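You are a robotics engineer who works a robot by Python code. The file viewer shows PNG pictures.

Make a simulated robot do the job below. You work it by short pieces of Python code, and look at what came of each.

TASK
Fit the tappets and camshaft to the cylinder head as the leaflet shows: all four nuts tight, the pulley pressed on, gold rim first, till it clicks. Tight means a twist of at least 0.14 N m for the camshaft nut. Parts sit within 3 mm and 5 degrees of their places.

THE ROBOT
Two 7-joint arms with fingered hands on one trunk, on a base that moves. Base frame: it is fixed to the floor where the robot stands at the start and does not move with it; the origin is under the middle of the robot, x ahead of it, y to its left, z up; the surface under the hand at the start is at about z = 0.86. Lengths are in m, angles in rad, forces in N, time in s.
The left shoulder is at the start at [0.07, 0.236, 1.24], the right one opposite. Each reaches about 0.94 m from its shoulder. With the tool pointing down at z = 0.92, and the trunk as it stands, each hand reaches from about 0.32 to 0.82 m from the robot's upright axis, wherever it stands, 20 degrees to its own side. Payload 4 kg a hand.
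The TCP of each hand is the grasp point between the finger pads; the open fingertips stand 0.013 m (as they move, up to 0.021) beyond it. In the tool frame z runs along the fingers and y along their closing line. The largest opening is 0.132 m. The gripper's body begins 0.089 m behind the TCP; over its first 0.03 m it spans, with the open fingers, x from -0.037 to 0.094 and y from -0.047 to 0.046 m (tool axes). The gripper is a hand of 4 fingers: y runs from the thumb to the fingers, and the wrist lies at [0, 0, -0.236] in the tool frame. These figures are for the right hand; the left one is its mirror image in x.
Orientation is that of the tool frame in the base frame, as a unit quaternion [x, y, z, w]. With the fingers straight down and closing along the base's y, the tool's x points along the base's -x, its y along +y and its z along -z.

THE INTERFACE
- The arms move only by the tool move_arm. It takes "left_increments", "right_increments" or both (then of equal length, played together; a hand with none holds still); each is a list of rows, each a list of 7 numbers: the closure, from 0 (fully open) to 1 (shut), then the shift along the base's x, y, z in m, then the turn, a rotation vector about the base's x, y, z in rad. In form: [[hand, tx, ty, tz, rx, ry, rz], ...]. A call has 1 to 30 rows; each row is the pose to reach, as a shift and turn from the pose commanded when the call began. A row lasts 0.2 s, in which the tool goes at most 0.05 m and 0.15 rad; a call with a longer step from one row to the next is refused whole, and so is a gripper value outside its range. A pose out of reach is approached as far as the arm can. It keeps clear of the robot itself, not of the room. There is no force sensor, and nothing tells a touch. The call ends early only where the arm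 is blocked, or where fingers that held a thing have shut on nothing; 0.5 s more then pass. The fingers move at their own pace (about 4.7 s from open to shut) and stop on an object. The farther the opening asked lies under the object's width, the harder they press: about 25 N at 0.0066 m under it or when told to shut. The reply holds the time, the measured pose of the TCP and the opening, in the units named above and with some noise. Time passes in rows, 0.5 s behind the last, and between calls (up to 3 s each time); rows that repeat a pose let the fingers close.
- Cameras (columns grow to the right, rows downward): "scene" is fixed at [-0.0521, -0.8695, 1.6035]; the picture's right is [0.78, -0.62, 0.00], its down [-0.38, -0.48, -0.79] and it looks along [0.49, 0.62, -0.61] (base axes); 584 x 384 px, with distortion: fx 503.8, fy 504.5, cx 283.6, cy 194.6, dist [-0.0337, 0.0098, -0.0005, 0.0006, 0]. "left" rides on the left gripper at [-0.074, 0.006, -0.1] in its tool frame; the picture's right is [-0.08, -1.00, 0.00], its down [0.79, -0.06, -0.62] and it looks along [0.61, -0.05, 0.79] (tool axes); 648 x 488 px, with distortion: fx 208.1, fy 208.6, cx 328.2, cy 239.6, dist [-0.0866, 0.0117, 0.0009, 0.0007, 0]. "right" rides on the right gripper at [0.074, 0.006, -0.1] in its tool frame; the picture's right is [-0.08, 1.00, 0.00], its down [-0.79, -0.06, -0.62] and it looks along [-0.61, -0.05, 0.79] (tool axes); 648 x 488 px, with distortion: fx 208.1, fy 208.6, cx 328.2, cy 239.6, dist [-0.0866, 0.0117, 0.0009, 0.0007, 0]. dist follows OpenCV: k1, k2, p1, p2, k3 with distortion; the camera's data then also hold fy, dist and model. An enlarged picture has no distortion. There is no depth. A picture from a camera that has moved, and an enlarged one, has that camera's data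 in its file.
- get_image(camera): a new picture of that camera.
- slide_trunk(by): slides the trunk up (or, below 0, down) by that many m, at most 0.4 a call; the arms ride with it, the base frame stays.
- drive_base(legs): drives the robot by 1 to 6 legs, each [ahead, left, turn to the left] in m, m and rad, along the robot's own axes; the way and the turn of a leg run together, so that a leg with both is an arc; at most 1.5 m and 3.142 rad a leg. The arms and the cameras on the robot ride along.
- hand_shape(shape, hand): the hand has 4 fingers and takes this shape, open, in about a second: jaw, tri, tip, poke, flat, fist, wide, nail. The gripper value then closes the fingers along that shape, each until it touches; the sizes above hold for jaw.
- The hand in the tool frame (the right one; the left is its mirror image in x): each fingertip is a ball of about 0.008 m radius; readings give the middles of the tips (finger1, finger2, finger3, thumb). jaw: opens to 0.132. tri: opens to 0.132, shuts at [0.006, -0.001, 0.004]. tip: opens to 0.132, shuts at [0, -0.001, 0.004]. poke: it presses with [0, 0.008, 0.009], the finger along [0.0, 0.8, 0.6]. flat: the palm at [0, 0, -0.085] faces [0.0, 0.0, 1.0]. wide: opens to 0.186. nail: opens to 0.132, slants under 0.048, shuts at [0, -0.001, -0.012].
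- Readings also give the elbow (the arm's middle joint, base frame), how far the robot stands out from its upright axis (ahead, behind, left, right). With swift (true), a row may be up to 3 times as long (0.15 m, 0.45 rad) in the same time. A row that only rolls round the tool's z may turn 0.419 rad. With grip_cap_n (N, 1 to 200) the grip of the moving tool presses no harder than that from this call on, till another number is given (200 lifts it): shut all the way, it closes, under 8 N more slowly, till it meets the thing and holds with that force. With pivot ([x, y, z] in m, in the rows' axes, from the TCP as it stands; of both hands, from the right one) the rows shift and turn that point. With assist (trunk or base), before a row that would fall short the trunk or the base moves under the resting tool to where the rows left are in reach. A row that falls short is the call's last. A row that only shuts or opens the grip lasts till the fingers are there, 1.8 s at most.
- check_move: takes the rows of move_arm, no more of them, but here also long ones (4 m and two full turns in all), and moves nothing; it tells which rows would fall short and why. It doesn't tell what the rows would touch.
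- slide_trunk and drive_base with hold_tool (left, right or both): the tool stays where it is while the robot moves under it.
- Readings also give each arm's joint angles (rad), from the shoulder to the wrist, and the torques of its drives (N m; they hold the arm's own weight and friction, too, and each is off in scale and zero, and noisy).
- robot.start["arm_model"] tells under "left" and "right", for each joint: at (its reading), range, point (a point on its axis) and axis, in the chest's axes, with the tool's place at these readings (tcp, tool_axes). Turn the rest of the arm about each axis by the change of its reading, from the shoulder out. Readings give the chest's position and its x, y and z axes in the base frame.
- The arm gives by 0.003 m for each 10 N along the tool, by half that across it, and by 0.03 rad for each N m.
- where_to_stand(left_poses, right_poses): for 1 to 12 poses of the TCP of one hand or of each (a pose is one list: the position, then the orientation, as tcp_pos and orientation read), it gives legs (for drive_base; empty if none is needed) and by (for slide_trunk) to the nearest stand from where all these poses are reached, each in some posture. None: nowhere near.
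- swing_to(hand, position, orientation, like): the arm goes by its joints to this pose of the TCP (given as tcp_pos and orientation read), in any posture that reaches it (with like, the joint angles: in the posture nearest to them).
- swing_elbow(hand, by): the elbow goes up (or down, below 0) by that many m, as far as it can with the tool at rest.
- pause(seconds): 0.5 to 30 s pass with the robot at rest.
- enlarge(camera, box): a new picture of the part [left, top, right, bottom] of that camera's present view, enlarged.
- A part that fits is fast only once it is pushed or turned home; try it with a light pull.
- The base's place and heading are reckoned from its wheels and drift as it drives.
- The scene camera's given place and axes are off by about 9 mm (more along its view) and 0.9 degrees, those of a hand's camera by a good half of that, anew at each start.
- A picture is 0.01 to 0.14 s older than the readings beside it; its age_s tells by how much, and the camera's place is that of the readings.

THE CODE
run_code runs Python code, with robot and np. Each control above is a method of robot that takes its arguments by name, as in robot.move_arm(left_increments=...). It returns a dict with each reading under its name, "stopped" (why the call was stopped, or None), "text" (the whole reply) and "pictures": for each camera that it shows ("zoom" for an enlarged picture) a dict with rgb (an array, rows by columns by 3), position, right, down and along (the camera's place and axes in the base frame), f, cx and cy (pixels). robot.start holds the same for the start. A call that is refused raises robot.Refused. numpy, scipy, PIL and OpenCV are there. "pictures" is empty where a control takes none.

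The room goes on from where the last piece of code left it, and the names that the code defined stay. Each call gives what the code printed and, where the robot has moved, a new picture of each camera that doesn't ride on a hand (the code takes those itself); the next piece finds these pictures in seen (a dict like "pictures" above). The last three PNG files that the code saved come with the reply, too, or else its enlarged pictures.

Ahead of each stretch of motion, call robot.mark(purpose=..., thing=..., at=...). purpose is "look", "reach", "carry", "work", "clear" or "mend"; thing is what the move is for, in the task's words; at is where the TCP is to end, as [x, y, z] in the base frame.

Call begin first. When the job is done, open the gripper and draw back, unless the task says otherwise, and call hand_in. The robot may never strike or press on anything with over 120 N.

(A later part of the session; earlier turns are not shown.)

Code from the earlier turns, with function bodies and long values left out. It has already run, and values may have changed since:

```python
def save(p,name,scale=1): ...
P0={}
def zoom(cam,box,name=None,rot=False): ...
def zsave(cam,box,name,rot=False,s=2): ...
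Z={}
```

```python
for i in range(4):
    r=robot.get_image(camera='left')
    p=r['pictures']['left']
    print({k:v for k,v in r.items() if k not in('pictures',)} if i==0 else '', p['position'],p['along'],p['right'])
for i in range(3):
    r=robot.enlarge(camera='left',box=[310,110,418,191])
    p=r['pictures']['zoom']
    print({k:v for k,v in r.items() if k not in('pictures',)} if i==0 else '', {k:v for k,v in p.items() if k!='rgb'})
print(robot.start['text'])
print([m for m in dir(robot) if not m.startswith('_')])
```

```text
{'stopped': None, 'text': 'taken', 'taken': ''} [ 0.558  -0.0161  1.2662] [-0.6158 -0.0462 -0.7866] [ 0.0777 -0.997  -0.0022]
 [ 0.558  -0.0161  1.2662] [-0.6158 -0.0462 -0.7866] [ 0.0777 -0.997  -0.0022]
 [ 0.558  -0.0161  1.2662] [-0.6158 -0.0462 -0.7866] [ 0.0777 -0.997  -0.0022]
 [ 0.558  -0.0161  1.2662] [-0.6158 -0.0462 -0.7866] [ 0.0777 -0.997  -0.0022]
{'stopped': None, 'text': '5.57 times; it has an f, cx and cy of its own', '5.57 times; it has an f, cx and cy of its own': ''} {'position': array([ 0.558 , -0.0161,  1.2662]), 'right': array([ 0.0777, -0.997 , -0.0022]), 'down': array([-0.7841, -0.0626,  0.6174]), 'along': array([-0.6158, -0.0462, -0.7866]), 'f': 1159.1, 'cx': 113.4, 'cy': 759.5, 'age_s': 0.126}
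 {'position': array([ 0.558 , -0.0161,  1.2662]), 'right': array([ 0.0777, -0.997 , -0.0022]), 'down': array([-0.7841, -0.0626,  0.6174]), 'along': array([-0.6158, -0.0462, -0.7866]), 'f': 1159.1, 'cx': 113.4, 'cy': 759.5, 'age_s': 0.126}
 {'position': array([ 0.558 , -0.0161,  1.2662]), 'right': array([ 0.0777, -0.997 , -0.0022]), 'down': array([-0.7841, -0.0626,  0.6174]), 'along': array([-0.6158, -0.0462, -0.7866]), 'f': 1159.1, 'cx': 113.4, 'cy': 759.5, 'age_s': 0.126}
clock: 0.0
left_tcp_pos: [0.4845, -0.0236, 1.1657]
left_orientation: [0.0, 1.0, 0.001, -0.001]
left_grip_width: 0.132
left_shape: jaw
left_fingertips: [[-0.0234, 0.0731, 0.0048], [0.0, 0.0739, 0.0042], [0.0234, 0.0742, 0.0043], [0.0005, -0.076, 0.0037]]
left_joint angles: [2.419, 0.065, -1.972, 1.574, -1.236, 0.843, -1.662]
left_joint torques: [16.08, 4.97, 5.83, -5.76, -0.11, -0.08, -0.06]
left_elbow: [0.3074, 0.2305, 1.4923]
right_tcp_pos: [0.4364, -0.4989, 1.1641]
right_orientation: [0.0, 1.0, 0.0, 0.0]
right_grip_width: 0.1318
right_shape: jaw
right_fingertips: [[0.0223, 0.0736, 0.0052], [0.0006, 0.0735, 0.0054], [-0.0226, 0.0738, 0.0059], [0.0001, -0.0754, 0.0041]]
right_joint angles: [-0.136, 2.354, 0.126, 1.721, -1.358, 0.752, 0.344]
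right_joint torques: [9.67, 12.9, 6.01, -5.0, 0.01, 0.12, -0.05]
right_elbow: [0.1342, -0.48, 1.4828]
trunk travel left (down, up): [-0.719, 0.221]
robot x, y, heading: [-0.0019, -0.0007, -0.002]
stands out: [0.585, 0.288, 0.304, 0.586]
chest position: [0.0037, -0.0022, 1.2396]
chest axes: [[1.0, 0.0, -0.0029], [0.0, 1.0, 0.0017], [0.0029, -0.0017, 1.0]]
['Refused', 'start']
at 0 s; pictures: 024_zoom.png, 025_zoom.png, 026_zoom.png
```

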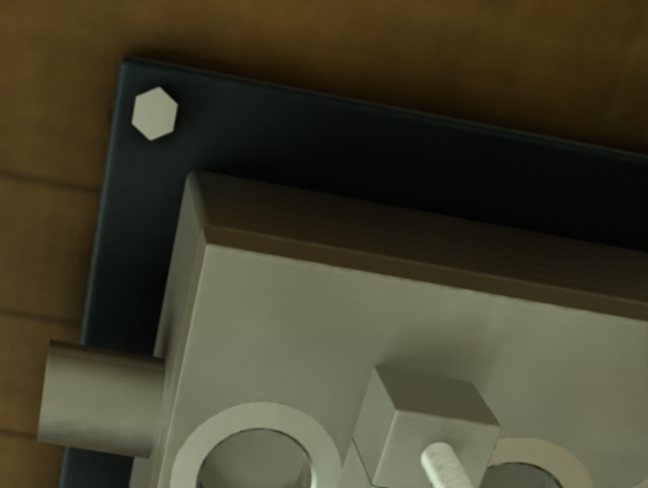

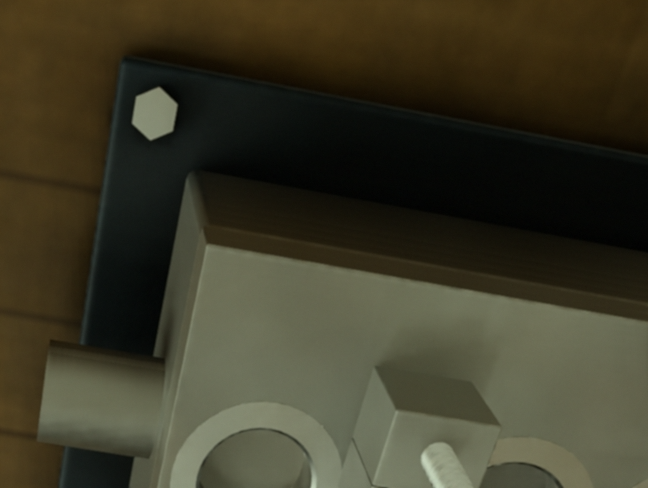

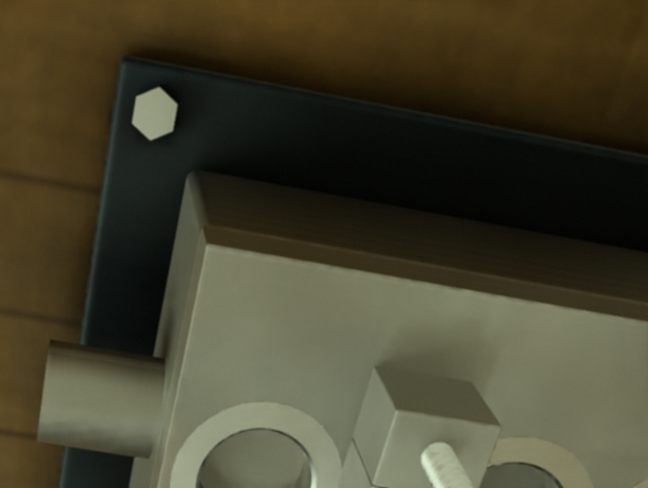

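```python
Z['r_head']=zsave('right',[390,20,648,190],'a.png')
Z['l_left']=zsave('left',[110,80,320,240],'b.png')
Z['l_nuts']=zsave('left',[520,135,628,215],'c.png')
```

```text
at 0 s; pictures: a.png, b.png, c.png
```

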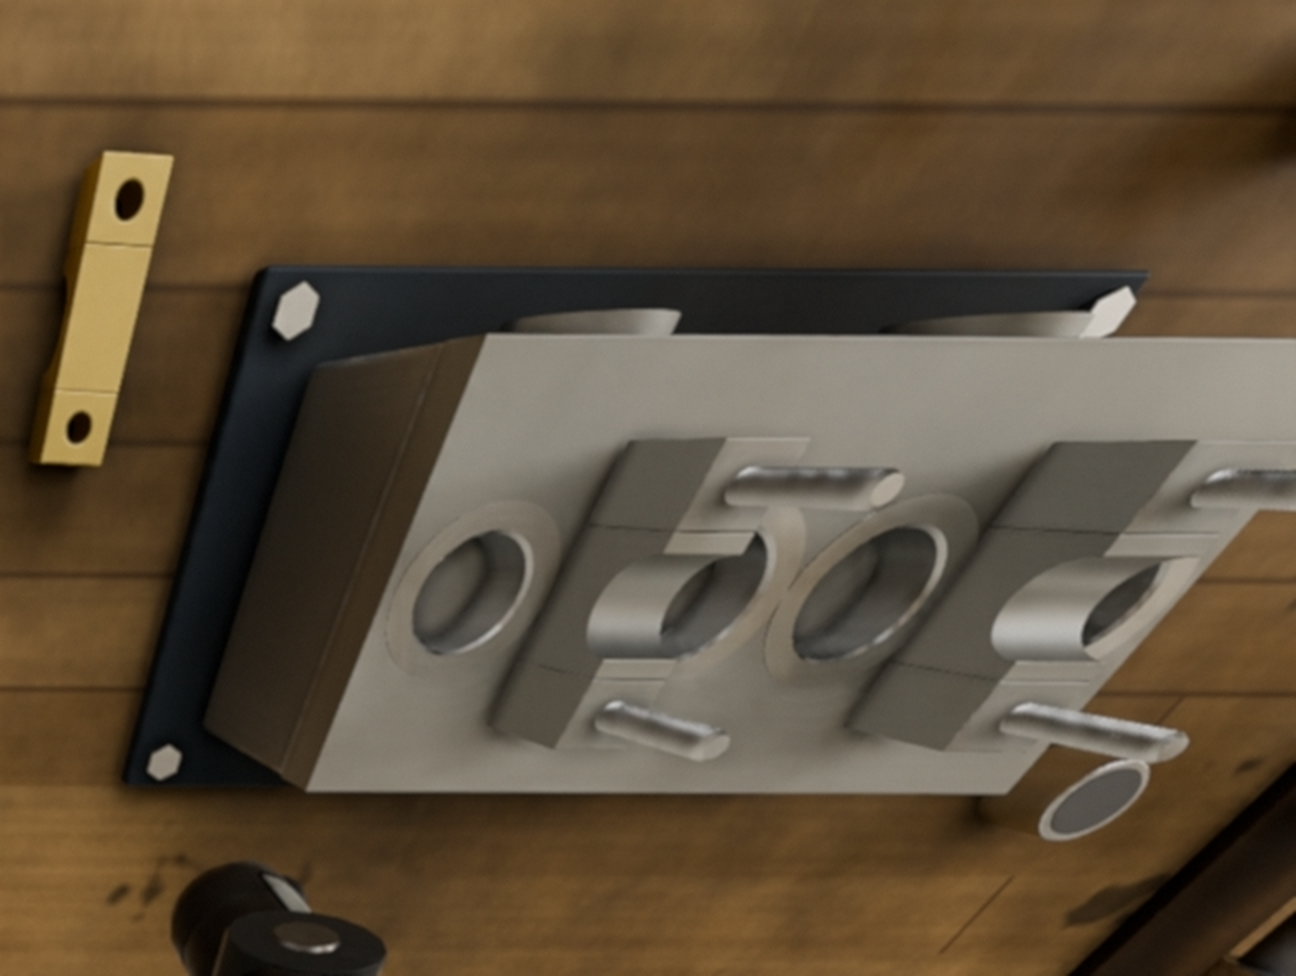

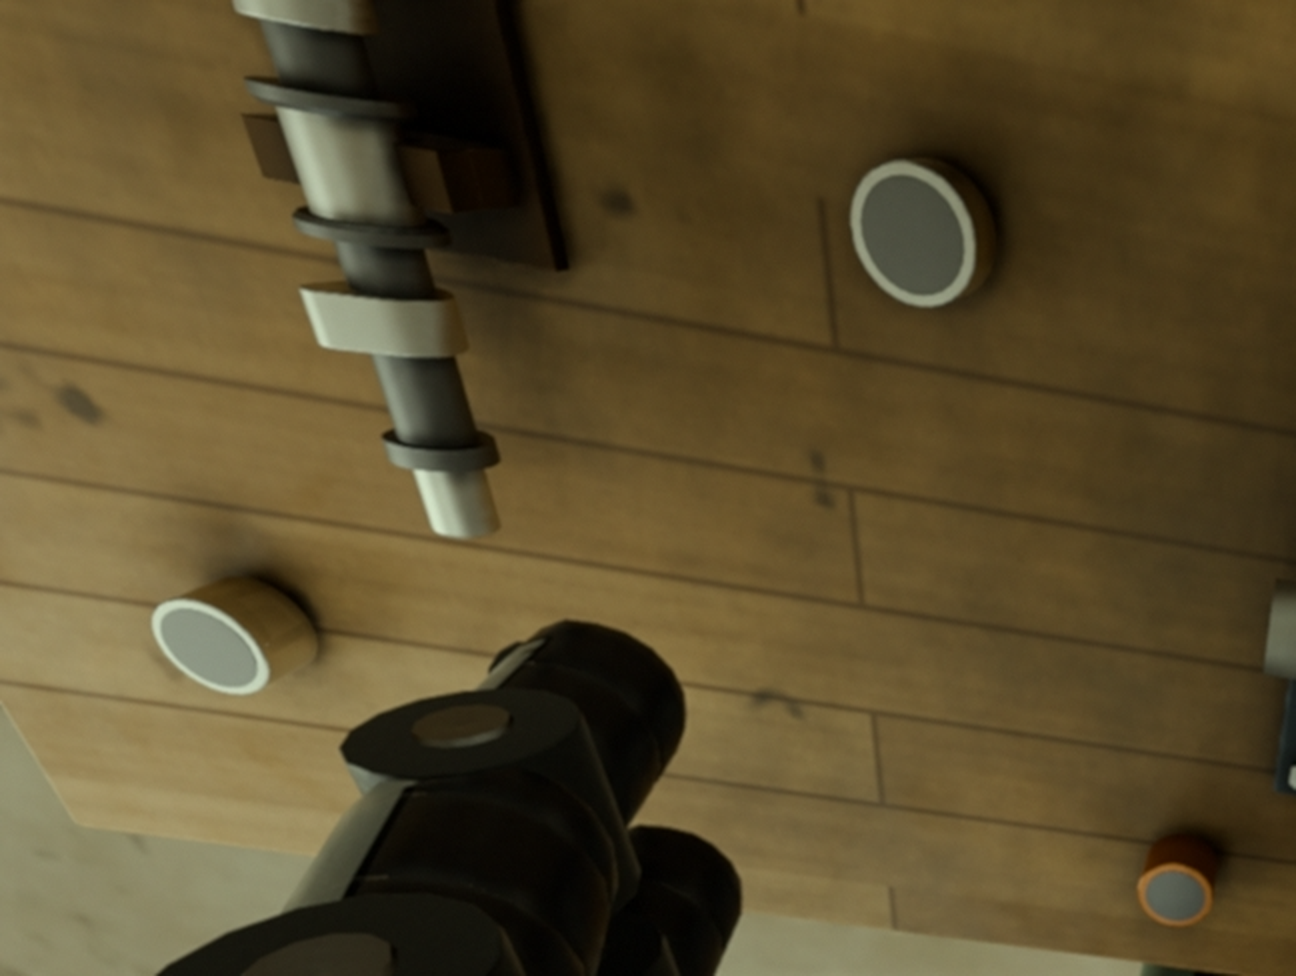

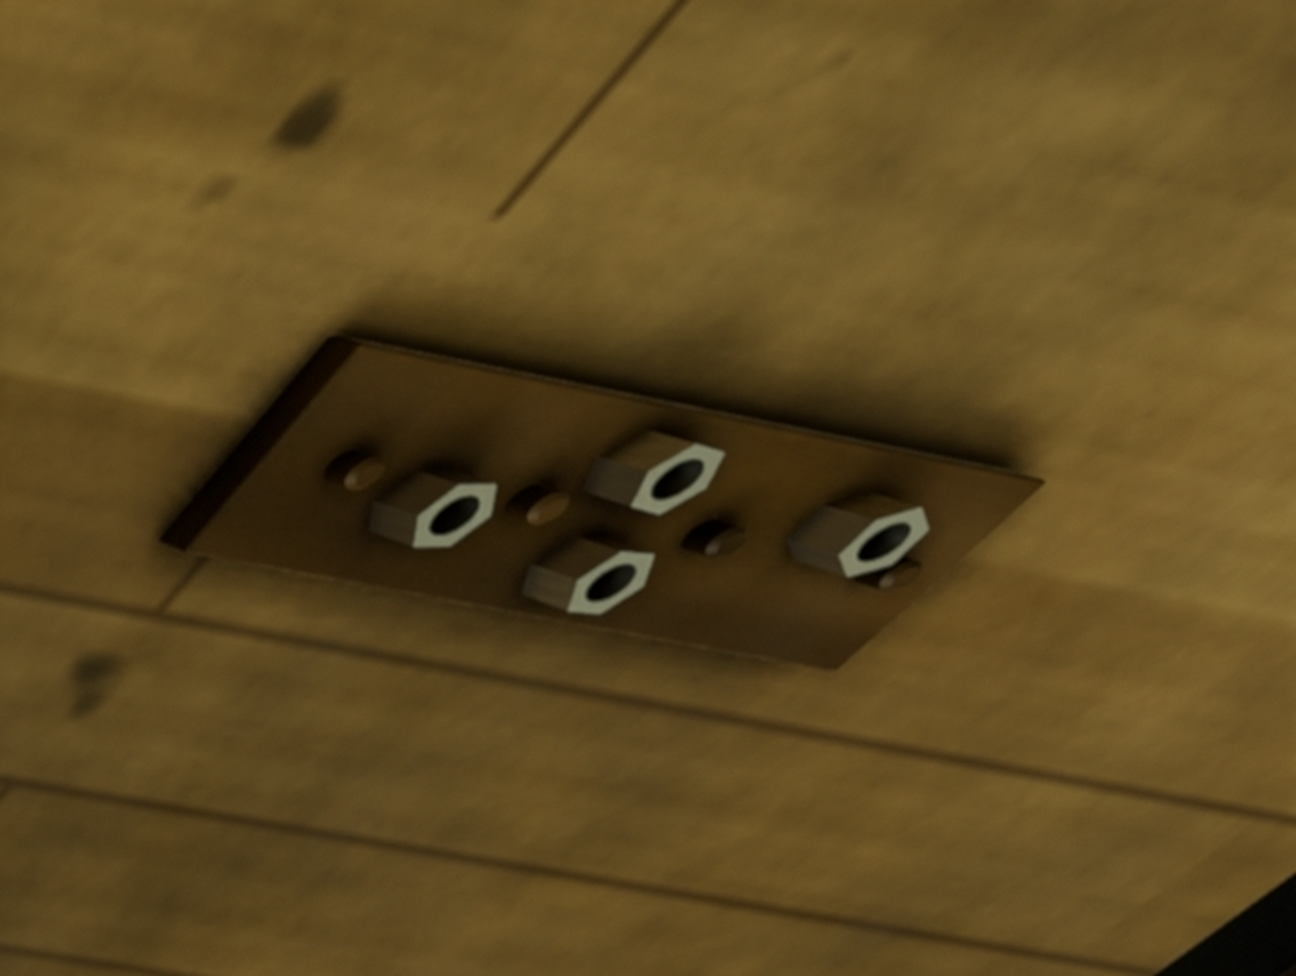

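```python
lib = r'''
import numpy as np, cv2
from PIL import Image, ImageDraw
from scipy.spatial.transform import Rotation as Rot
from scipy.optimize import least_squares
np.set_printoptions(precision=4,suppress=True,linewidth=160)
def Rv(v): return Rot.from_rotvec(v).as_matrix()
def ortho(M):
    u,s,vt=np.linalg.svd(M); return u@vt
def rawpose(p): return np.array(p['position'],float), ortho(np.stack([p['right'],p['down'],p['along']],1))
def vkey(p): return (p['cam'],)+tuple(np.round(np.r_[p['position'],p['along'],p['right']],4))
def campose(p,useview=True):
    t,R=rawpose(p); d=CAL[p['cam']]
    t=t+R@d[:3]; R=R@Rv(d[3:])
    k=vkey(p)
    if useview and k in VIEWD:
        e=VIEWD[k]; t=t+e[:3]; R=Rv(e[3:])@R
    return t,R
def norm_px(p,uv,s=2):
    uv=(np.array(uv,float).reshape(-1,2)+0.5)/s-0.5
    if 'dist' in p:
        K=np.array([[p['f'],0,p['cx']],[0,p['fy'],p['cy']],[0,0,1]])
        return cv2.undistortPointsIter(uv.reshape(-1,1,2),K,np.array(p['dist']),None,None,(cv2.TERM_CRITERIA_COUNT,50,0)).reshape(-1,2)
    return (uv-[p['cx'],p['cy']])/p['f']
def ray(p,uv,s=2):
    t,R=campose(p); n=norm_px(p,uv,s)[0]; d=R@np.r_[n,1]; return t,d/np.linalg.norm(d)
def onz(p,uv,z,s=2):
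    t,d=ray(p,uv,s); return t+d*(z-t[2])/d[2]
def proj(p,X,s=2):
    t,R=campose(p); X=np.array(X,float); one=X.ndim==1
    c=(X.reshape(-1,3)-t)@R; n=c[:,:2]/c[:,2:]
    if 'dist' in p:
        k1,k2,p1,p2,k3=p['dist']; x,y=n.T; r2=x*x+y*y; g=1+k1*r2+k2*r2*r2
        uv=np.stack([(x*g+2*p1*x*y+p2*(r2+2*x*x))*p['f']+p['cx'],(y*g+p1*(r2+2*y*y)+2*p2*x*y)*p['fy']+p['cy']],1)
    else: uv=n*p['f']+[p['cx'],p['cy']]
    uv=(uv+0.5)*s-0.5
    return uv[0] if one else uv
def tri(rays):
    A=np.zeros((3,3));b=np.zeros(3)
    for t,d in rays:
        M=np.eye(3)-np.outer(d,d);A+=M;b+=M@t
    X=np.linalg.solve(A,b)
    return X,[round(1000*float(np.linalg.norm(np.cross(X-t,d))),2) for t,d in rays]
def addobs(p,dct,s=2,sig=1.5):
    for name,uv in dct.items():
        OBS[(vkey(p),name)]=dict(p={k:v for k,v in p.items() if k!='rgb'},n=norm_px(p,uv,s)[0],sig=sig/s/p['f'])
def img(cam):
    p=robot.get_image(camera=cam)['pictures'][cam]; p['cam']=cam; return p
def zoom(cam,box):
    p=robot.enlarge(camera=cam,box=[int(round(b)) for b in box])['pictures']['zoom']; p['cam']=cam; return p
def zoomat(cam,X,w=108,uv=None):
    W,H=(584,384) if cam=='scene' else (648,488)
    if uv is None: uv=proj(img(cam),X,1)
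    h=w*H/W
    l=min(max(uv[0]-w/2,0),W-w); t=min(max(uv[1]-h/2,0),H-h)
    return zoom(cam,[l,t,l+w,t+h])
def show(p,name,s=2,pts=None,curves=None,gamma=1.0):
    a=p['rgb']
    if gamma!=1: a=(255*(a/255.)**gamma).astype(np.uint8)
    im=Image.fromarray(a); im=im.resize((int(im.width*s),int(im.height*s)),Image.LANCZOS)
    d=ImageDraw.Draw(im)
    if pts is not None:
        for u,v in proj(p,np.array(pts).reshape(-1,3),s):
            d.line([u-5,v,u+5,v],fill=(255,0,0)); d.line([u,v-5,u,v+5],fill=(255,0,0))
    for i,c in enumerate(curves or []):
        for u,v in proj(p,c,s): d.rectangle([u-0.5,v-0.5,u+0.5,v+0.5],fill=[(0,255,0),(255,0,255),(0,255,255),(255,0,0)][i%4])
    if name: im.save(name)
    return im
def circ(c,r,ax=(0,0,1),n=60):
    ax=np.array(ax,float);ax/=np.linalg.norm(ax); a=np.cross(ax,[1,0,0] if abs(ax[0])<.9 else [0,1,0]);a/=np.linalg.norm(a);b=np.cross(ax,a)
    t=np.linspace(0,2*np.pi,n,endpoint=False); return np.array(c)+r*(np.outer(np.cos(t),a)+np.outer(np.sin(t),b))
def seg(a,b,n=30): return np.linspace(np.array(a,float),np.array(b,float),n)
def bundle(extra=None,verbose=True,sp=0.0004,sr=0.0015):
    from collections import Counter
    cnt=Counter(n for k,n in OBS); names=sorted(n for n in cnt if cnt[n]>1)
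    obs=[(k,n,o) for (k,n),o in OBS.items() if n in names]
    views=sorted({k for k,n,o in obs if k[0]!='scene'}); cams=['scene','left','right']
    raw={k:rawpose(o['p']) for k,n,o in obs}
    X0=[]
    for nm in names:
        rs=[]
        for k,n,o in obs:
            if n==nm:
                t,R=campose(o['p']); d=R@np.r_[o['n'],1]; rs.append((t,d/np.linalg.norm(d)))
        X0.append(PT[nm] if nm in PT else tri(rs)[0])
    x0=np.r_[np.concatenate([CAL[c] for c in cams]),np.concatenate([VIEWD.get(v,np.zeros(6)) for v in views]),np.ravel(X0)]
    nv=len(views); ni={n:i for i,n in enumerate(names)}
    byv={}
    for i,(k,n,o) in enumerate(obs): byv.setdefault(k,[]).append(i)
    N=np.array([o['n'] for k,n,o in obs]); S=np.array([o['sig'] for k,n,o in obs]); I=np.array([ni[n] for k,n,o in obs])
    def un(x): return dict(zip(cams,x[:18].reshape(3,6))),dict(zip(views,x[18:18+6*nv].reshape(-1,6))),x[18+6*nv:].reshape(-1,3)
    def f(x):
        C,V,X=un(x); r=np.zeros((len(obs),2))
        for k,ii in byv.items():
            t,R=raw[k]; d=C[k[0]]; t=t+R@d[:3]; R=R@Rv(d[3:])
            if k in V: t=t+V[k][:3]; R=Rv(V[k][3:])@R
            c=(X[I[ii]]-t)@R; r[ii]=(c[:,:2]/c[:,2:]-N[ii])/S[ii,None]
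        out=[r.ravel(),C['scene']/[.007,.007,.012,.011,.011,.011],C['left']/[.0035,.0035,.005,.006,.006,.006],C['right']/[.0035,.0035,.005,.006,.006,.006]]
        out+=[V[v]/[sp,sp,sp,sr,sr,sr] for v in views]
        if extra: out.append(np.array(extra(dict(zip(names,X)),C)))
        return np.concatenate(out)
    s=least_squares(f,x0,x_scale=1e-3,loss='soft_l1',f_scale=2.0)
    C,V,X=un(s.x); CAL.update(C); VIEWD.update(V); PT.update(dict(zip(names,X)))
    cov=np.linalg.inv(s.jac.T@s.jac); sd=np.sqrt(np.diag(cov)); Cs,Vs,Xs=un(sd)
    r=s.fun[:2*len(obs)].reshape(-1,2)
    print('rms',np.sqrt((r**2).mean()).round(2),'bad',[(obs[i][0][0],obs[i][1],r[i].round(1)) for i in range(len(obs)) if np.abs(r[i]).max()>3])
    for c in cams: print(c,(C[c]*1000).round(1),'+-',(Cs[c]*1000).round(1))
    if verbose:
        for i,n in enumerate(names):
            if verbose is True or any(n.startswith(v) for v in verbose): print(n,X[i],(Xs[i]*1000).round(1))
    return V
'''
open('lib.py','w').write(lib); exec(lib)
CAL={c:np.zeros(6) for c in['scene','left','right']}; VIEWD={}; OBS={}; PT={}
for k,p in Z.items(): p['cam']={'s':'scene','l':'left','r':'right'}[k[0]]
for k,p in P0.items(): p['cam']=k
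addobs(Z['s_head'],dict(cNL=(293,186),cNR=(588,514),cFR=(850,400),boNL=(269,332),boNR=(582,709),boFR=(887,565),sNL=(414,103),sFL=(532,62),sNR=(569,256),sFR=(694,208),b4=(685,416),b2=(524,256),tO1=(108,304),tA=(431,71),wr=(629,39)))
addobs(Z['l_head'],dict(cFL=(222,321),cFR=(1241,502),cNL=(130,775),boFL=(164,176),boFR=(1110,354),boNL=(83,665),sFL=(516,630),sNL=(430,855),sFR=(1082,718),capRf=(1088,738),capRn=(990,867)))
addobs(Z['r_head'],dict(cNR=(486,334),cFR=(306,792),cFL=(1006,794),boNR=(296,311),boFR=(164,762),sNR=(887,490),sFR=(713,746),capRn=(129,199),capRf=(79,427),tA=(1094,801)))
addobs(Z['l_left'],dict(tA=(913,235),tB=(210,647),tO1=(1175,895)))
addobs(Z['s_nuts'],dict(n1=(378,144),n2=(581,253),n3=(526,333),n4=(795,483)))
addobs(Z['r_nuts'],dict(n1=(943,502),n2=(705,591),n3=(647,455),n4=(354,564)))
addobs(Z['l_nuts'],dict(n1=(455,516),n2=(677,480),n3=(611,582),n4=(884,542)))
# table marks
addobs(Z['s_nuts'],dict(m1=(157,197)),sig=3); addobs(Z['r_nuts'],dict(m1=(1093,253)),sig=3); addobs(Z['l_nuts'],dict(m1=(158,613)),sig=3)
addobs(Z['s_nuts'],dict(m2=(479,15)),sig=3); addobs(Z['r_nuts'],dict(m2=(1080,765)),sig=3); addobs(Z['l_nuts'],dict(m2=(496,217)),sig=3)
addobs(Z['s_cam'],dict(m3=(463,606),m4=(470,724)),sig=3); addobs(Z['l_left'],dict(m3=(617,202),m4=(835,347)),sig=3)
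def extra0(X,C):
    r=[]
    for grp in (['cNL','cNR','cFR','cFL'],['boNL','boNR','boFR','boFL'],['sNL','sNR','sFL','sFR'],['n1','n2','n3','n4'],['m1','m2','m3','m4']):
        g=[X[n][2] for n in grp if n in X]; r+=list((np.array(g)-np.mean(g))/0.0002)
    return r
V=bundle(extra0)
```

```text
rms 0.3 bad []
scene [ -0.8  -1.8 -10.2   4.1 -14.2  -8.6] +- [4.1 3.8 8.  2.7 3.7 3.2]
left [ 2.6 -3.8  0.6  3.8  4.4 -1.6] +- [3.5 3.6 3.3 3.7 3.4 3.3]
right [ 2.3 -1.  -6.4  2.1 -1.8  2.3] +- [3.2 2.8 3.5 3.7 3.  3.4]
boFR [ 0.479  -0.3123  0.8721] [3.3 2.7 4.7]
boNL [ 0.3554 -0.0236  0.8722] [3.6 3.7 4.7]
boNR [ 0.3327 -0.3007  0.8722] [3.4 2.8 4.7]
cFL [ 0.4875 -0.0477  0.9579] [3.4 3.5 4.2]
cFR [ 0.4669 -0.2982  0.9578] [3.2 2.7 4.2]
cNL [ 0.3677 -0.0381  0.9578] [3.5 3.6 4.2]
cNR [ 0.3466 -0.2891  0.9578] [3.2 2.7 4.2]
capRf [ 0.3581 -0.3709  0.8767] [3.3 2.8 4.7]
capRn [ 0.3022 -0.3643  0.877 ] [3.4 2.8 4.8]
m1 [ 0.4389 -0.483   0.8573] [3.3 3.2 4.9]
m2 [ 0.522  -0.4898  0.8573] [3.5 3.3 4.9]
m3 [0.5242 0.1979 0.8573] [4.1 5.6 4.9]
m4 [0.4905 0.1393 0.8573] [3.9 5.1 4.9]
n1 [ 0.4694 -0.5091  0.8756] [3.3 3.3 4.8]
n2 [ 0.4802 -0.5493  0.8755] [3.4 3.6 4.8]
n3 [ 0.4586 -0.5553  0.8755] [3.4 3.6 4.8]
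n4 [ 0.4716 -0.6057  0.8755] [3.4 3.9 4.8]
sFL [ 0.4503 -0.108   1.0244] [3.2 3.1 3.8]
sFR [ 0.4401 -0.2325  1.0244] [3.1 2.7 3.8]
sNL [ 0.3939 -0.1036  1.0244] [3.3 3.1 3.8]
sNR [ 0.3838 -0.2273  1.0244] [3.1 2.7 3.8]
tA [0.5257 0.1012 0.8832] [3.8 4.7 4.8]
tO1 [0.3015 0.0277 0.8826] [3.7 4.1 4.7]
at 0 s; pictures: none, as the robot has not moved
```

```python
zt=PT['m1'][2]
p=Z['s_cam']
print('pulley top',onz(p,(933,160),zt+0.02),'rim L/R',onz(p,(850,208),zt+0.003),onz(p,(1016,198),zt+0.003))
print('capL holes',onz(p,(653,167),zt+0.0195),onz(p,(756,220),zt+0.0195))
print('tB',onz(Z['l_left'],(210,647),zt+0.026))
print('tO2',onz(Z['s_wr'],(1025,455),zt+0.026))
print('wrench',onz(Z['s_wr'],(163,443),zt+0.008),onz(Z['s_wr'],(700,300),zt+0.006))
print('cam nose',tri([ray(p,(110,515)),ray(Z['l_left'],(466,527))]))
print('stand',[onz(p,uv,zt) for uv in[(381,597),(847,450),(300,528)]])
s=P0['scene']
print('leaflet base',onz(s,(651,381),zt),onz(s,(916,597),zt),onz(s,(1037,520),zt))
print('leaflet top', tri([ray(s,(1094,322)),ray(P0['right'],(598,730))]), tri([ray(s,(765,155)),ray(P0['right'],(1042,714))]))
print('table edge',[onz(s,uv,zt) for uv in [(250,355),(520,750),(547,165),(700,265),(1168,600)]])
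for n in ['tA','tO1']:
    p=Z['l_left']
print(np.linalg.norm(onz(p,(851,222),zt+.026)-onz(p,(976,246),zt+.026)),np.linalg.norm(onz(p,(1138,892),zt+.026)-onz(p,(1213,897),zt+.026)))
Z['r_far']=zoom('right',[510,190,648,290]); show(Z['r_far'],'a.png')
Z['s_pul']=zoom('scene',[220,75,317,139]); show(Z['s_pul'],'b.png',gamma=0.6)
```

```text
pulley top [0.7985 0.3236 0.8773] rim L/R [0.7723 0.3389 0.8603] [0.8243 0.3086 0.8603]
capL holes [0.7166 0.3811 0.8768] [0.7228 0.3249 0.8768]
tB [0.3807 0.371  0.8833]
tO2 [ 0.7814 -0.0622  0.8833]
wrench [0.6434 0.0869 0.8653] [0.7901 0.0616 0.8633]
cam nose (array([0.4354, 0.2534, 0.8962]), [0.02, 0.02])
stand [array([0.5061, 0.2179, 0.8573]), array([0.675 , 0.2031, 0.8573]), array([0.5068, 0.2701, 0.8573])]
leaflet base [ 0.6332 -0.1412  0.8573] [ 0.6073 -0.5619  0.8573] [ 0.7958 -0.5747  0.8573]
leaflet top (array([ 0.7506, -0.5748,  1.1238]), [2.12, 2.12]) (array([ 0.7706, -0.1627,  1.1274]), [1.22, 1.22])
table edge [array([0.2591, 0.2173, 0.8573]), array([ 0.2054, -0.4631,  0.8573]), array([0.9018, 0.4393, 0.8573]), array([0.8769, 0.0282, 0.8573]), array([ 0.7988, -0.7162,  0.8573])]
0.03522140916442642 0.03121985379666061
at 0 s; pictures: a.png, b.png
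```

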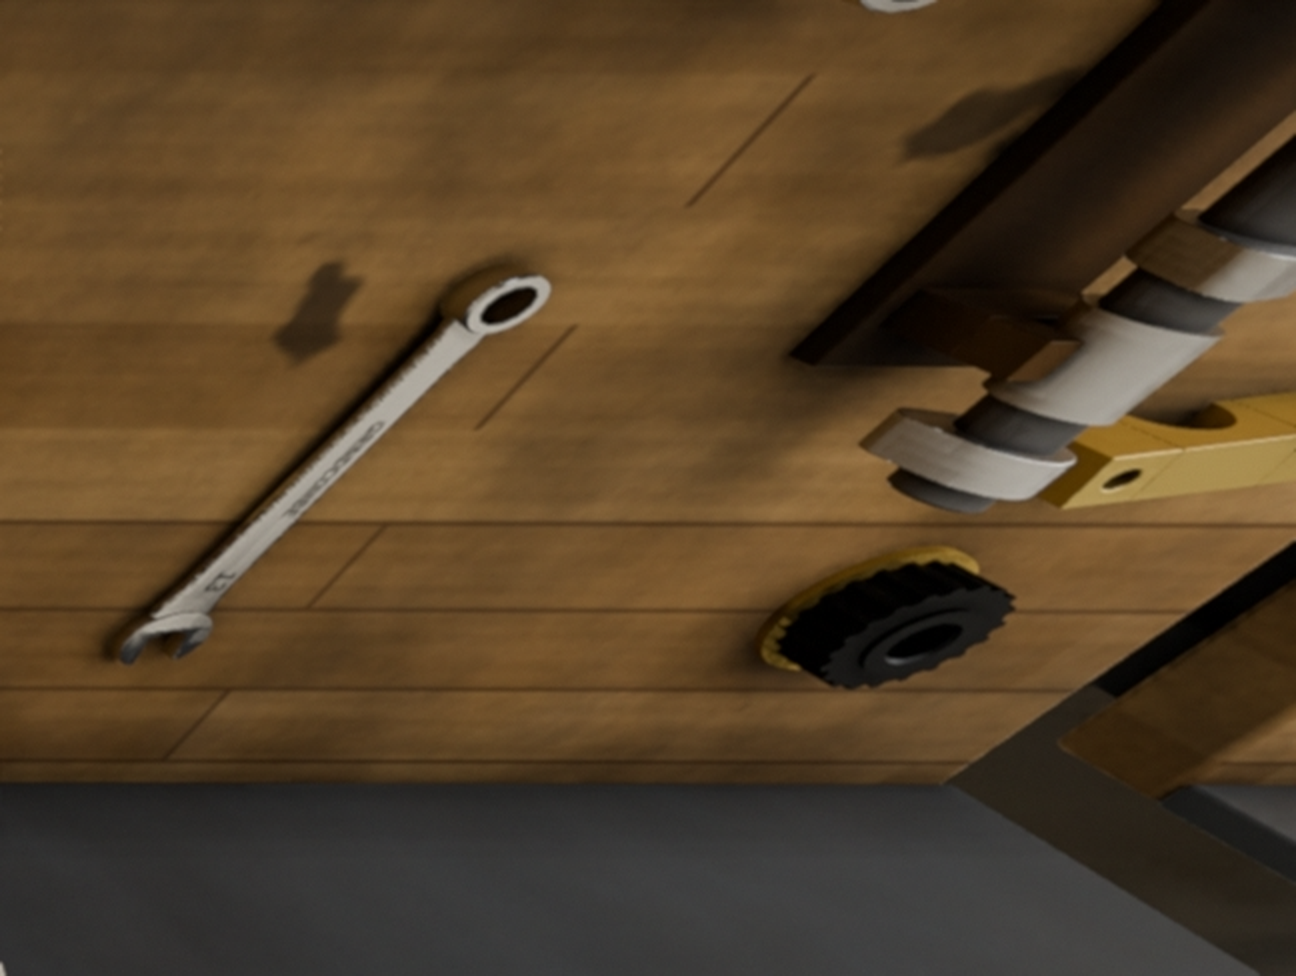

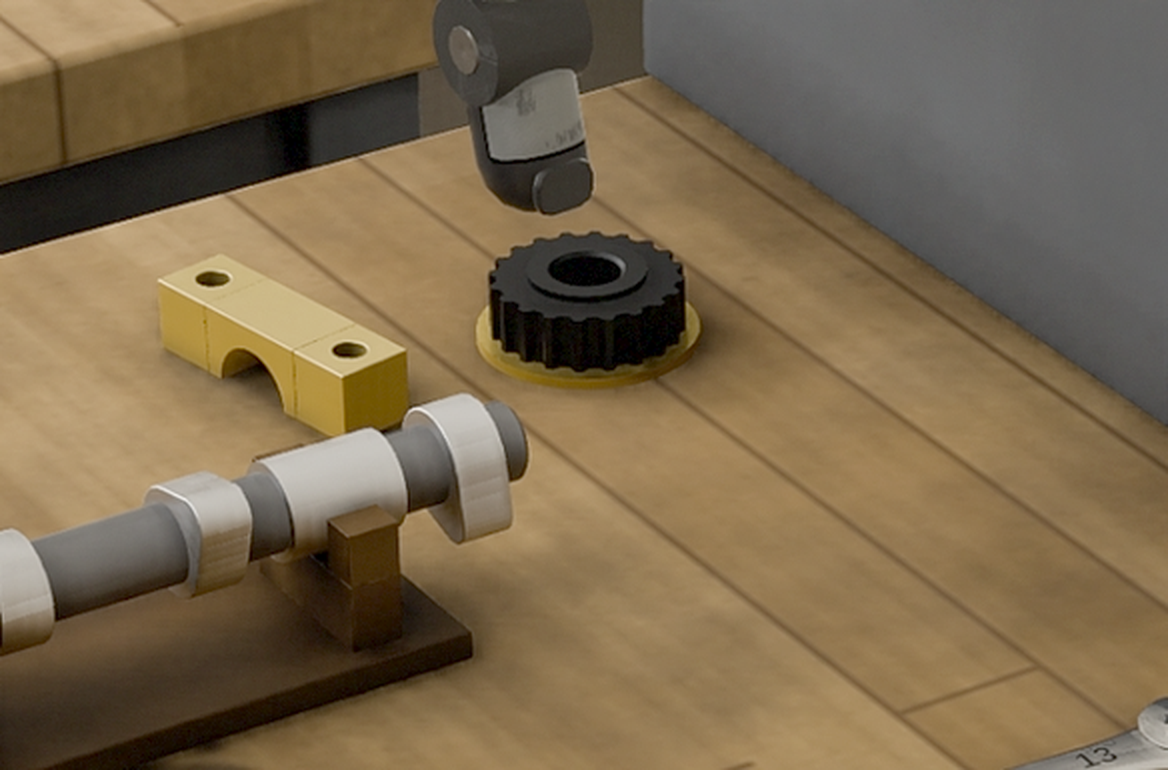

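```python
lib2=r'''
def Rd(deg): return Rv([0,0,np.radians(deg)])@np.diag([-1.,1,-1])
def quat(R): return [float(v) for v in Rot.from_matrix(R).as_quat()]
def pose(x,R): return [float(v) for v in x]+quat(R)
def meas(h,r=None):
    r=r or ST['r']; return np.array(r[h+'_tcp_pos'],float),Rot.from_quat(r[h+'_orientation']).as_matrix()
def yawof(R): return float(np.degrees(np.arctan2(-R[0,1],R[1,1])))
def rvec(R): return Rot.from_matrix(R).as_rotvec()
'''
open('lib2.py','w').write(lib2); exec(lib2)
ST={'r':robot.start}
def wts(h,x,R):
    r=robot.where_to_stand(**{h+'_poses':[pose(x,R)]}); return r['text'].replace('\n',' ')
for n,x,psi in [('tA',(0.526,0.101,0.88),85),('tB',(0.381,0.371,0.88),85),('tO1',(0.30,0.028,0.88),85),('tO2',(0.782,-0.062,0.88),85),('b2',(0.42,-0.142,0.98),85),('b3',(0.415,-0.194,0.98),85),('b4',(0.41,-0.266,0.98),85),('b4up',(0.41,-0.266,1.08),85),('capL',(0.72,0.353,0.875),0),('pul',(0.80,0.324,0.875),0)]:
    print(n,wts('left',x,Rd(psi)))
print('R pul',wts('right',(0.80,0.324,0.875),Rd(0)))
print('R tO1',wts('right',(0.30,0.028,0.88),Rd(85)))
x0,R0=meas('left')
for x,psi in [((0.782,-0.062,0.88),85),((0.782,-0.062,0.88),-95),((0.80,0.324,0.875),85),((0.30,0.028,0.88),85)]:
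    r=robot.check_move(left_increments=[[0,*(np.array(x)+[0,0,.1]-x0),0,0,np.radians(psi)],[0,*(np.array(x)-x0),0,0,np.radians(psi)]]); print(x,psi,r['text'])
```

```text
tA legs: [] by: 0.0
tB legs: [] by: 0.0
tO1 legs: [] by: 0.0
tO2 legs: [[0.075, -0.075, 0.0], [0.0, 0.0, -0.524]] by: 0.0
b2 legs: [] by: 0.0
b3 legs: [] by: 0.0
b4 legs: [[0.0, -0.075, 0.0]] by: 0.0
b4up legs: [[0.0, -0.075, 0.0]] by: 0.0
capL legs: [[0.075, 0.0, 0.0], [0.0, 0.0, -0.262]] by: 0.0
pul legs: [[0.075, 0.075, 0.0], [0.0, 0.0, -0.524]] by: 0.0
R pul legs: [[0.075, 0.15, 0.0], [0.0, 0.0, 1.047]] by: 0.0
R tO1 legs: [] by: 0.0
(0.782, -0.062, 0.88) 85 left hand would fall short: row 1, 2 (row 1: the arm would meet the robot's body; short by 0.149 m and 0.628 rad; no clear posture reaches the last pose from here; it does with the base 0.2 m ahead and 0.0 to the left; with assist the robot looks for a place from which the rows are in reach)
left fingertips at the last pose, as now bent (base frame): [[0.709, -0.031, 0.875], [0.707, -0.054, 0.875], [0.705, -0.077, 0.875], [0.857, -0.067, 0.876]]
(0.782, -0.062, 0.88) -95 left hand would fall short: row 1, 2 (row 1: joint 2, 3 at its end (1 is at the shoulder); short by 0.145 m and 0.698 rad; no clear posture reaches the last pose from here; it does with the base 0.2 m ahead and 0.0 to the left; with assist the robot looks for a place from which the rows are in reach)
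left fingertips at the last pose, as now bent (base frame): [[0.853, -0.09, 0.875], [0.855, -0.067, 0.875], [0.857, -0.044, 0.875], [0.705, -0.054, 0.876]]
(0.8, 0.324, 0.875) 85 left hand would fall short: row 1, 2 (row 1: joint 3 at its end (1 is at the shoulder); short by 0.128 m and 0.367 rad; no clear posture reaches the last pose from here; it does with the base 0.1 m ahead and 0.0 to the left; it does with the tool turned by [-0.052, -0.524, 0.0] rad about the base axes; with assist the robot looks for a place from which the rows are in reach)
left fingertips at the last pose, as now bent (base frame): [[0.727, 0.355, 0.87], [0.725, 0.332, 0.87], [0.723, 0.309, 0.87], [0.875, 0.319, 0.871]]
(0.3, 0.028, 0.88) 85 every row is in reach
left fingertips at the last pose, as now bent (base frame): [[0.227, 0.059, 0.875], [0.225, 0.036, 0.875], [0.223, 0.013, 0.875], [0.375, 0.023, 0.876]]
at 0 s; pictures: scene
```

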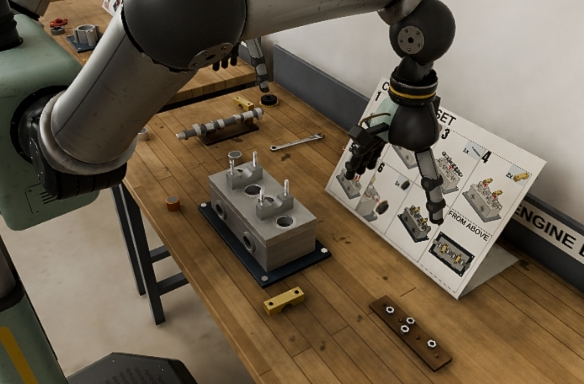

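```python
lib3=r'''
from scipy.spatial.transform import Slerp
def clo(w): return float(np.clip(1-w/0.132,0,1))
def plan(h,wps,v=0.04,w=0.12,rnd=0.04,n=None,ease=True):
    # wps: list of (pos,R); corners rounded; returns list of (pos,R)
    x0,R0=CMD[h][:2]
    P=[np.array(x0)]+[np.array(a[0],float) for a in wps]; Q=[R0]+[a[1] for a in wps]
    L=[max(np.linalg.norm(P[i+1]-P[i])/v,np.linalg.norm(rvec(Q[i+1]@Q[i].T))/w,1e-6) for i in range(len(P)-1)]
    T=np.r_[0,np.cumsum(L)]; N=800; t=np.linspace(0,T[-1],N)
    X=np.stack([np.interp(t,T,[p[k] for p in P]) for k in range(3)],1)
    for i in range(1,len(P)-1):
        la,lb=np.linalg.norm(P[i]-P[i-1]),np.linalg.norm(P[i+1]-P[i])
        if la<1e-6 or lb<1e-6: continue
        fa,fb=min(rnd/la,.45),min(rnd/lb,.45); ta,tb=T[i]-fa*L[i-1],T[i]+fb*L[i]
        A=P[i]+(P[i-1]-P[i])*fa;B=P[i]+(P[i+1]-P[i])*fb; m=(t>ta)&(t<tb); u=((t[m]-ta)/(tb-ta))[:,None]
        X[m]=(1-u)**2*A+2*u*(1-u)*P[i]+u*u*B
    sl=Slerp(T,Rot.from_matrix(Q))(np.clip(t,0,T[-1]))
    ds=np.maximum(np.linalg.norm(np.diff(X,axis=0),axis=1)/v,(sl[1:]*sl[:-1].inv()).magnitude()/w)+1e-12
    S=np.r_[0,np.cumsum(ds)]
    if n is None: n=int(np.ceil(S[-1]+(1.6 if ease and S[-1]>1 else 0)))
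    n=max(n,1); wt=np.ones(n)
    if ease and n>=3:
        wt[0]=wt[-1]=.45
        if n>=6: wt[1]=wt[-2]=.8
    s=np.cumsum(wt)/wt.sum()*S[-1]; tt=np.interp(s,S,t)
    sl2=Slerp(T,Rot.from_matrix(Q))(np.clip(tt,0,T[-1])).as_matrix()
    return [(np.array([np.interp(a,t,X[:,k]) for k in range(3)]),sl2[i]) for i,a in enumerate(tt)]
def rows(h,path,c=None):
    x0,R0,c0=CMD[h]
    if c is None: c=c0
    cs=c if hasattr(c,'__len__') else [c]*len(path)
    out=[];prev=np.zeros(3)
    for (x,R),ci in zip(path,cs):
        rv=rvec(R@R0.T); a=np.linalg.norm(rv)
        if a>1e-9:
            cand=[rv/a*(a+2*np.pi*k) for k in(-2,-1,0,1)]; rv=min(cand,key=lambda q:np.linalg.norm(q-prev))
        prev=rv; out.append([float(ci)]+[float(q) for q in x-x0]+[float(q) for q in rv])
    return out
def chk(h,path,c=None):
    t=robot.check_move(**{h+'_increments':rows(h,path,c)})['text']; return t.split('\n')[0]
def rep(h,r=None):
    r=r or ST['r']; x,R=meas(h,r)
    print(h,'t',r['clock'],'tcp',x,'err mm',((x-CMD[h][0])*1000).round(1),'rot mrad',(rvec(R@CMD[h][1].T)*1000).round(0),'yaw',round(yawof(R),1),'w',r[h+'_grip_width'],'stop',r['stopped'])
    print('   q',np.array(r[h+'_joint angles']),'tau',np.array(r[h+'_joint torques']),'chest',r['chest position'][2])
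    print('   tips',np.array(r[h+'_fingertips']).tolist())
def note(r):
    ST['r']=r; LOG.append({k:v for k,v in r.items() if k!='pictures'})
    for c,p in r['pictures'].items(): p['cam']=c
    known=('clock','left_','right_','trunk travel','robot x','stands','chest')
    ex=[l for l in r['text'].split('\n') if not l.startswith(known)]
    if ex: print('TEXT:',ex)
def run(h,path,c=None,quiet=False,**kw):
    rw=rows(h,path,c); assert len(rw)<=30,len(rw)
    r=robot.move_arm(**{h+'_increments':rw},**kw)
    CMD[h]=[path[-1][0].copy(),path[-1][1].copy(),rw[-1][0]]; note(r)
    if not quiet or r['stopped']: rep(h,r)
    return r
def run2(pl,pr,cl=None,cr=None,**kw):
    a=rows('left',pl,cl); b=rows('right',pr,cr)
    while len(a)<len(b): a.append(a[-1])
    while len(b)<len(a): b.append(b[-1])
    r=robot.move_arm(left_increments=a,right_increments=b,**kw)
    CMD['left']=[pl[-1][0].copy(),pl[-1][1].copy(),a[-1][0]]; CMD['right']=[pr[-1][0].copy(),pr[-1][1].copy(),b[-1][0]]; note(r)
    rep('left',r); rep('right',r); return r
def here(h): return (CMD[h][0].copy(),CMD[h][1].copy())
def grip(h,c,n=1,**kw): return run(h,[here(h)]*n,c,**kw)
def mark(p,t,at): robot.mark(purpose=p,thing=t,at=[round(float(v),4) for v in at])
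'''
open('lib3.py','w').write(lib3); exec(lib3)
LOG=[]
CMD={h:[meas(h)[0],Rd(0),0.0] for h in['left','right']}
tgt=np.array([0.5257,0.1012,0.95])
path=plan('left',[(tgt+[0,0,0.07],Rd(75)),(tgt,Rd(85.3))])
print(len(path),chk('left',path))
print(chk('left',[(tgt,Rd(85.3)),(tgt-[0,0,.07],Rd(85.3)),(tgt+[0,0,.12],Rd(85.3)),(np.array([.42,-.142,1.08]),Rd(85.3)),(np.array([.42,-.142,0.97]),Rd(85.3)),(np.array([.42,-.142,1.08]),Rd(85.3)),(np.array([.381,.371,0.98]),Rd(85.3)),(np.array([.381,.371,0.88]),Rd(85.3)),(np.array([.415,-.194,1.08]),Rd(85.3)),(np.array([.415,-.194,0.97]),Rd(85.3))]))
```

```text
15 every row is in reach
every row is in reach
at 0 s; pictures: scene
```

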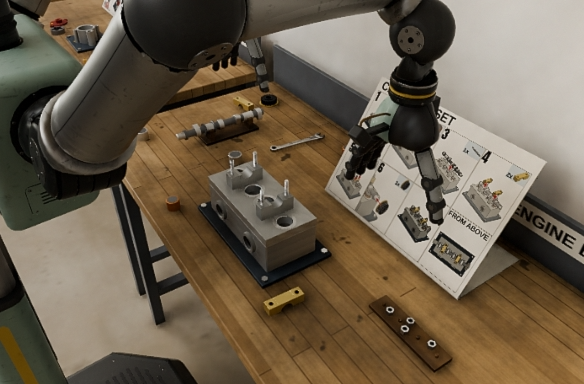

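```python
mark('reach','steel tappet',[0.5257,0.1012,0.884])
r=robot.hand_shape(shape='tip',hand='left'); note(r); rep('left')
r=run('left',path,clo(0.06))
print(r['pictures'].keys())
p=img('left'); show(p,'a.png')
```

```text
left t 0.9 tcp [ 0.4843 -0.0235  1.1661] err mm [-0.2  0.1  0.4] rot mrad [2. 2. 0.] yaw -0.0 w 0.1321 stop None
   q [ 2.421  0.063 -1.972  1.574 -1.237  0.845 -1.662] tau [15.95  3.92  5.54 -5.96 -0.02 -0.03 -0.07] chest 1.2396
   tips [[-0.0233, 0.0987, -0.0094], [0.0, 0.0739, 0.0042], [0.0231, 0.0983, -0.009], [-0.0002, -0.0766, 0.0034]]
TEXT: ["left joints allow a turn about the tool's z of: [2.793, -3.316]"]
left t 4.5 tcp [0.5265 0.1022 0.9498] err mm [ 0.8  1.  -0.2] rot mrad [ 1. -1.  4.] yaw 85.5 w 0.0601 stop None
   q [ 1.972  0.375 -2.061  1.759 -1.173  0.3   -0.297] tau [18.74 -0.89  7.63 -2.87 -0.18  0.01 -0.09] chest 1.2393
   tips [[-0.0235, 0.1031, -0.0121], [0.0, 0.0374, 0.0067], [0.0231, 0.1027, -0.0123], [-0.0005, -0.0402, 0.0041]]
dict_keys([])
at 4 s; pictures: scene, a.png
```

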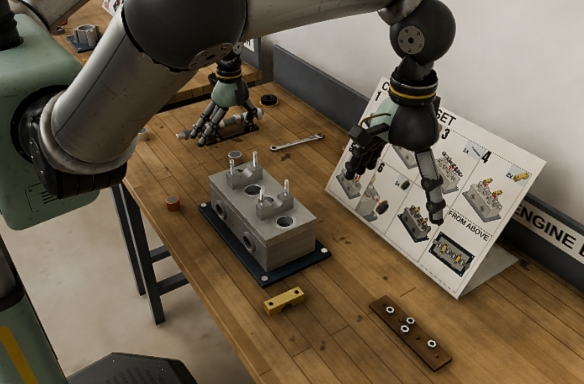

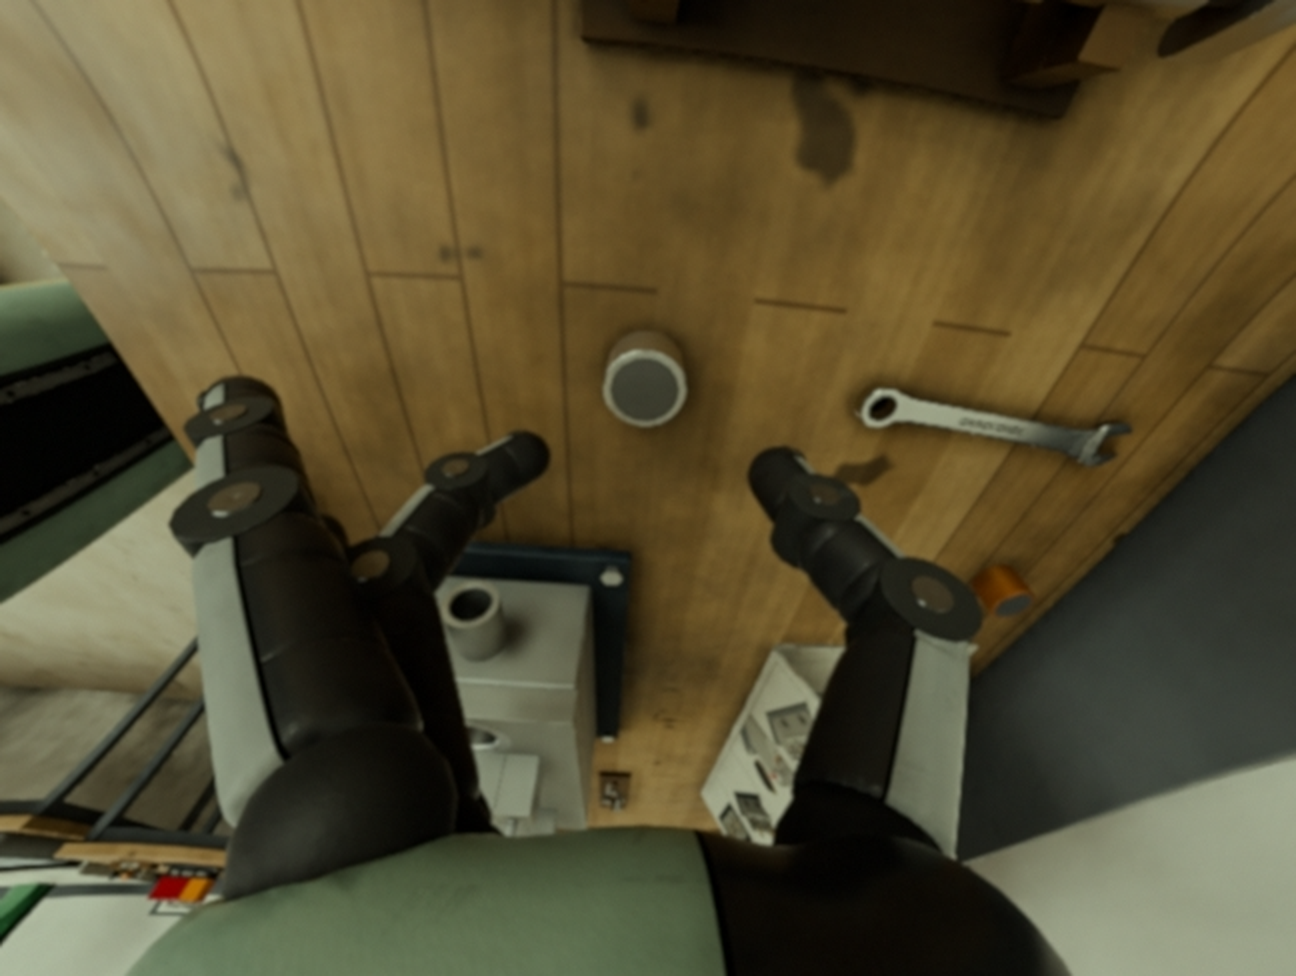

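```python
lib4=r'''
def crop(p,uv,hw):
    H,W=p['rgb'].shape[:2]
    l=int(min(max(round(uv[0])-hw,0),W-2*hw)); t=int(min(max(round(uv[1])-hw,0),H-2*hw))
    q=dict(p); q['rgb']=p['rgb'][t:t+2*hw,l:l+2*hw]; q['cx']=p['cx']-l; q['cy']=p['cy']-t; return q
def montage(cam,names,name='m.png',hw=75,cols=4,gamma=0.8,cross=True):
    full=img(cam); W,H=full['rgb'].shape[1::-1]; tiles=[]; MON.clear(); T=300
    for n in names:
        X=PT[n]; t,R=campose(full); c=(X-t)@R
        uv=proj(full,X,1)
        if c[2]<=0 or np.hypot(*c[:2])/c[2]>2.3 or not(3<uv[0]<W-3 and 3<uv[1]<H-3): continue
        z=zoomat(cam,None,W/6,uv); q=crop(z,proj(z,X,1),hw); s=T/(2*hw)
        im=show(q,None,s,pts=[X] if cross else None,gamma=gamma); i=len(tiles); o=np.array([i%cols*T,i//cols*T])
        u=proj(q,X,s)+o
        ImageDraw.Draw(im).text((3,3),'%s (%d,%d)'%(n,round(u[0]),round(u[1])),fill=(255,255,0)); tiles.append(im); MON[n]=(q,o,s)
    M=Image.new('RGB',(cols*T,((len(tiles)-1)//cols+1)*T))
    for i,im in enumerate(tiles): M.paste(im,(i%cols*T,i//cols*T))
    M.save(name)
def monobs(sig=1.5,**kw):
    for n,uv in kw.items():
        q,o,s=MON[n]; addobs(q,{n:np.array(uv)-o},s,sig)
from scipy.ndimage import map_coordinates, gaussian_filter
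def edgesearch(p,uv,nrm,rng,sign=0,sm=0.8):
    a=p['rgb'].astype(float); d=np.arange(-rng,rng+.01,0.25)
    S=uv[:,None,:]+d[None,:,None]*nrm[:,None,:]
    prof=np.stack([map_coordinates(gaussian_filter(a[...,k],sm),[S[...,1],S[...,0]],order=3,mode='nearest') for k in range(3)],-1)
    g=np.gradient(prof,0.25,axis=1)
    m=np.linalg.norm(g,axis=2)/1.73 if sign==0 else sign*g.mean(2)
    j=m.argmax(1); H,W=a.shape[:2]
    ok=(j>0)&(j<len(d)-1)&(uv[:,0]>2)&(uv[:,0]<W-3)&(uv[:,1]>2)&(uv[:,1]<H-3)
    return uv+d[j][:,None]*nrm,m.max(1)*ok
def fitcirc(p,c,r,sign=0,rng=8,ax=(0,0,1),fixr=False,thr=3,arc=None):
    # circle in the plane through c; sign=+1: brighter outside
    c=np.array(c,float); ax=np.array(ax,float); ax/=np.linalg.norm(ax); t,R=campose(p)
    a=np.cross(ax,[1,0,0] if abs(ax[0])<.9 else [0,1,0]);a/=np.linalg.norm(a);b=np.cross(ax,a)
    for rg in (rng,max(rng/2,3),2.5):
        C=circ(c,r,ax,120); uv=proj(p,C,1); tg=np.roll(uv,-1,0)-np.roll(uv,1,0); n=np.stack([tg[:,1],-tg[:,0]],1); n/=np.linalg.norm(n,axis=1)[:,None]
        if ((uv-uv.mean(0))*n).sum()<0: n=-n
        e,m=edgesearch(p,uv,n,rg,sign); ok=m>thr
        if arc is not None: ok&=arc(C-c)
        D=np.c_[norm_px(p,e[ok],1),np.ones(ok.sum())]@R.T; X=t+D*(((c-t)@ax)/(D@ax))[:,None]
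        Q=np.stack([(X-c)@a,(X-c)@b],1); px=np.linalg.norm(c-t)/p['f']
        s=least_squares(lambda x:(np.linalg.norm(Q-x[:2],axis=1)-(r if fixr else x[2]))/px,[0,0,r],loss='cauchy',f_scale=0.5,x_scale=1e-3)
        c=c+s.x[0]*a+s.x[1]*b; r=r if fixr else s.x[2]
    return c,r,int((np.abs(s.fun)<0.7).sum())
'''
open('lib4.py','w').write(lib4); exec(lib4); MON={}
PT['wr']=onz(Z['s_wr'],(163,443),zt+0.008); PT['tO2']=onz(p,(1015,604),zt+0.026); PT['boFL']=onz(Z['l_head'],(164,176),PT['boNL'][2])
PT['st1']=onz(Z['s_cam'],(381,597),zt); PT['st2']=onz(Z['s_cam'],(847,450),zt); PT['m5']=onz(Z['l_left'],(852,490),zt); PT['m6']=onz(Z['s_wr'],(407,289),zt);PT['m7']=onz(Z['l_left'],(876,713),zt)
montage('left',['tA','m3','m4','wr','tO2','boFL','cFL','boFR','st1','m5','m6','m7'])
```

```text
at 4 s; pictures: m.png
```

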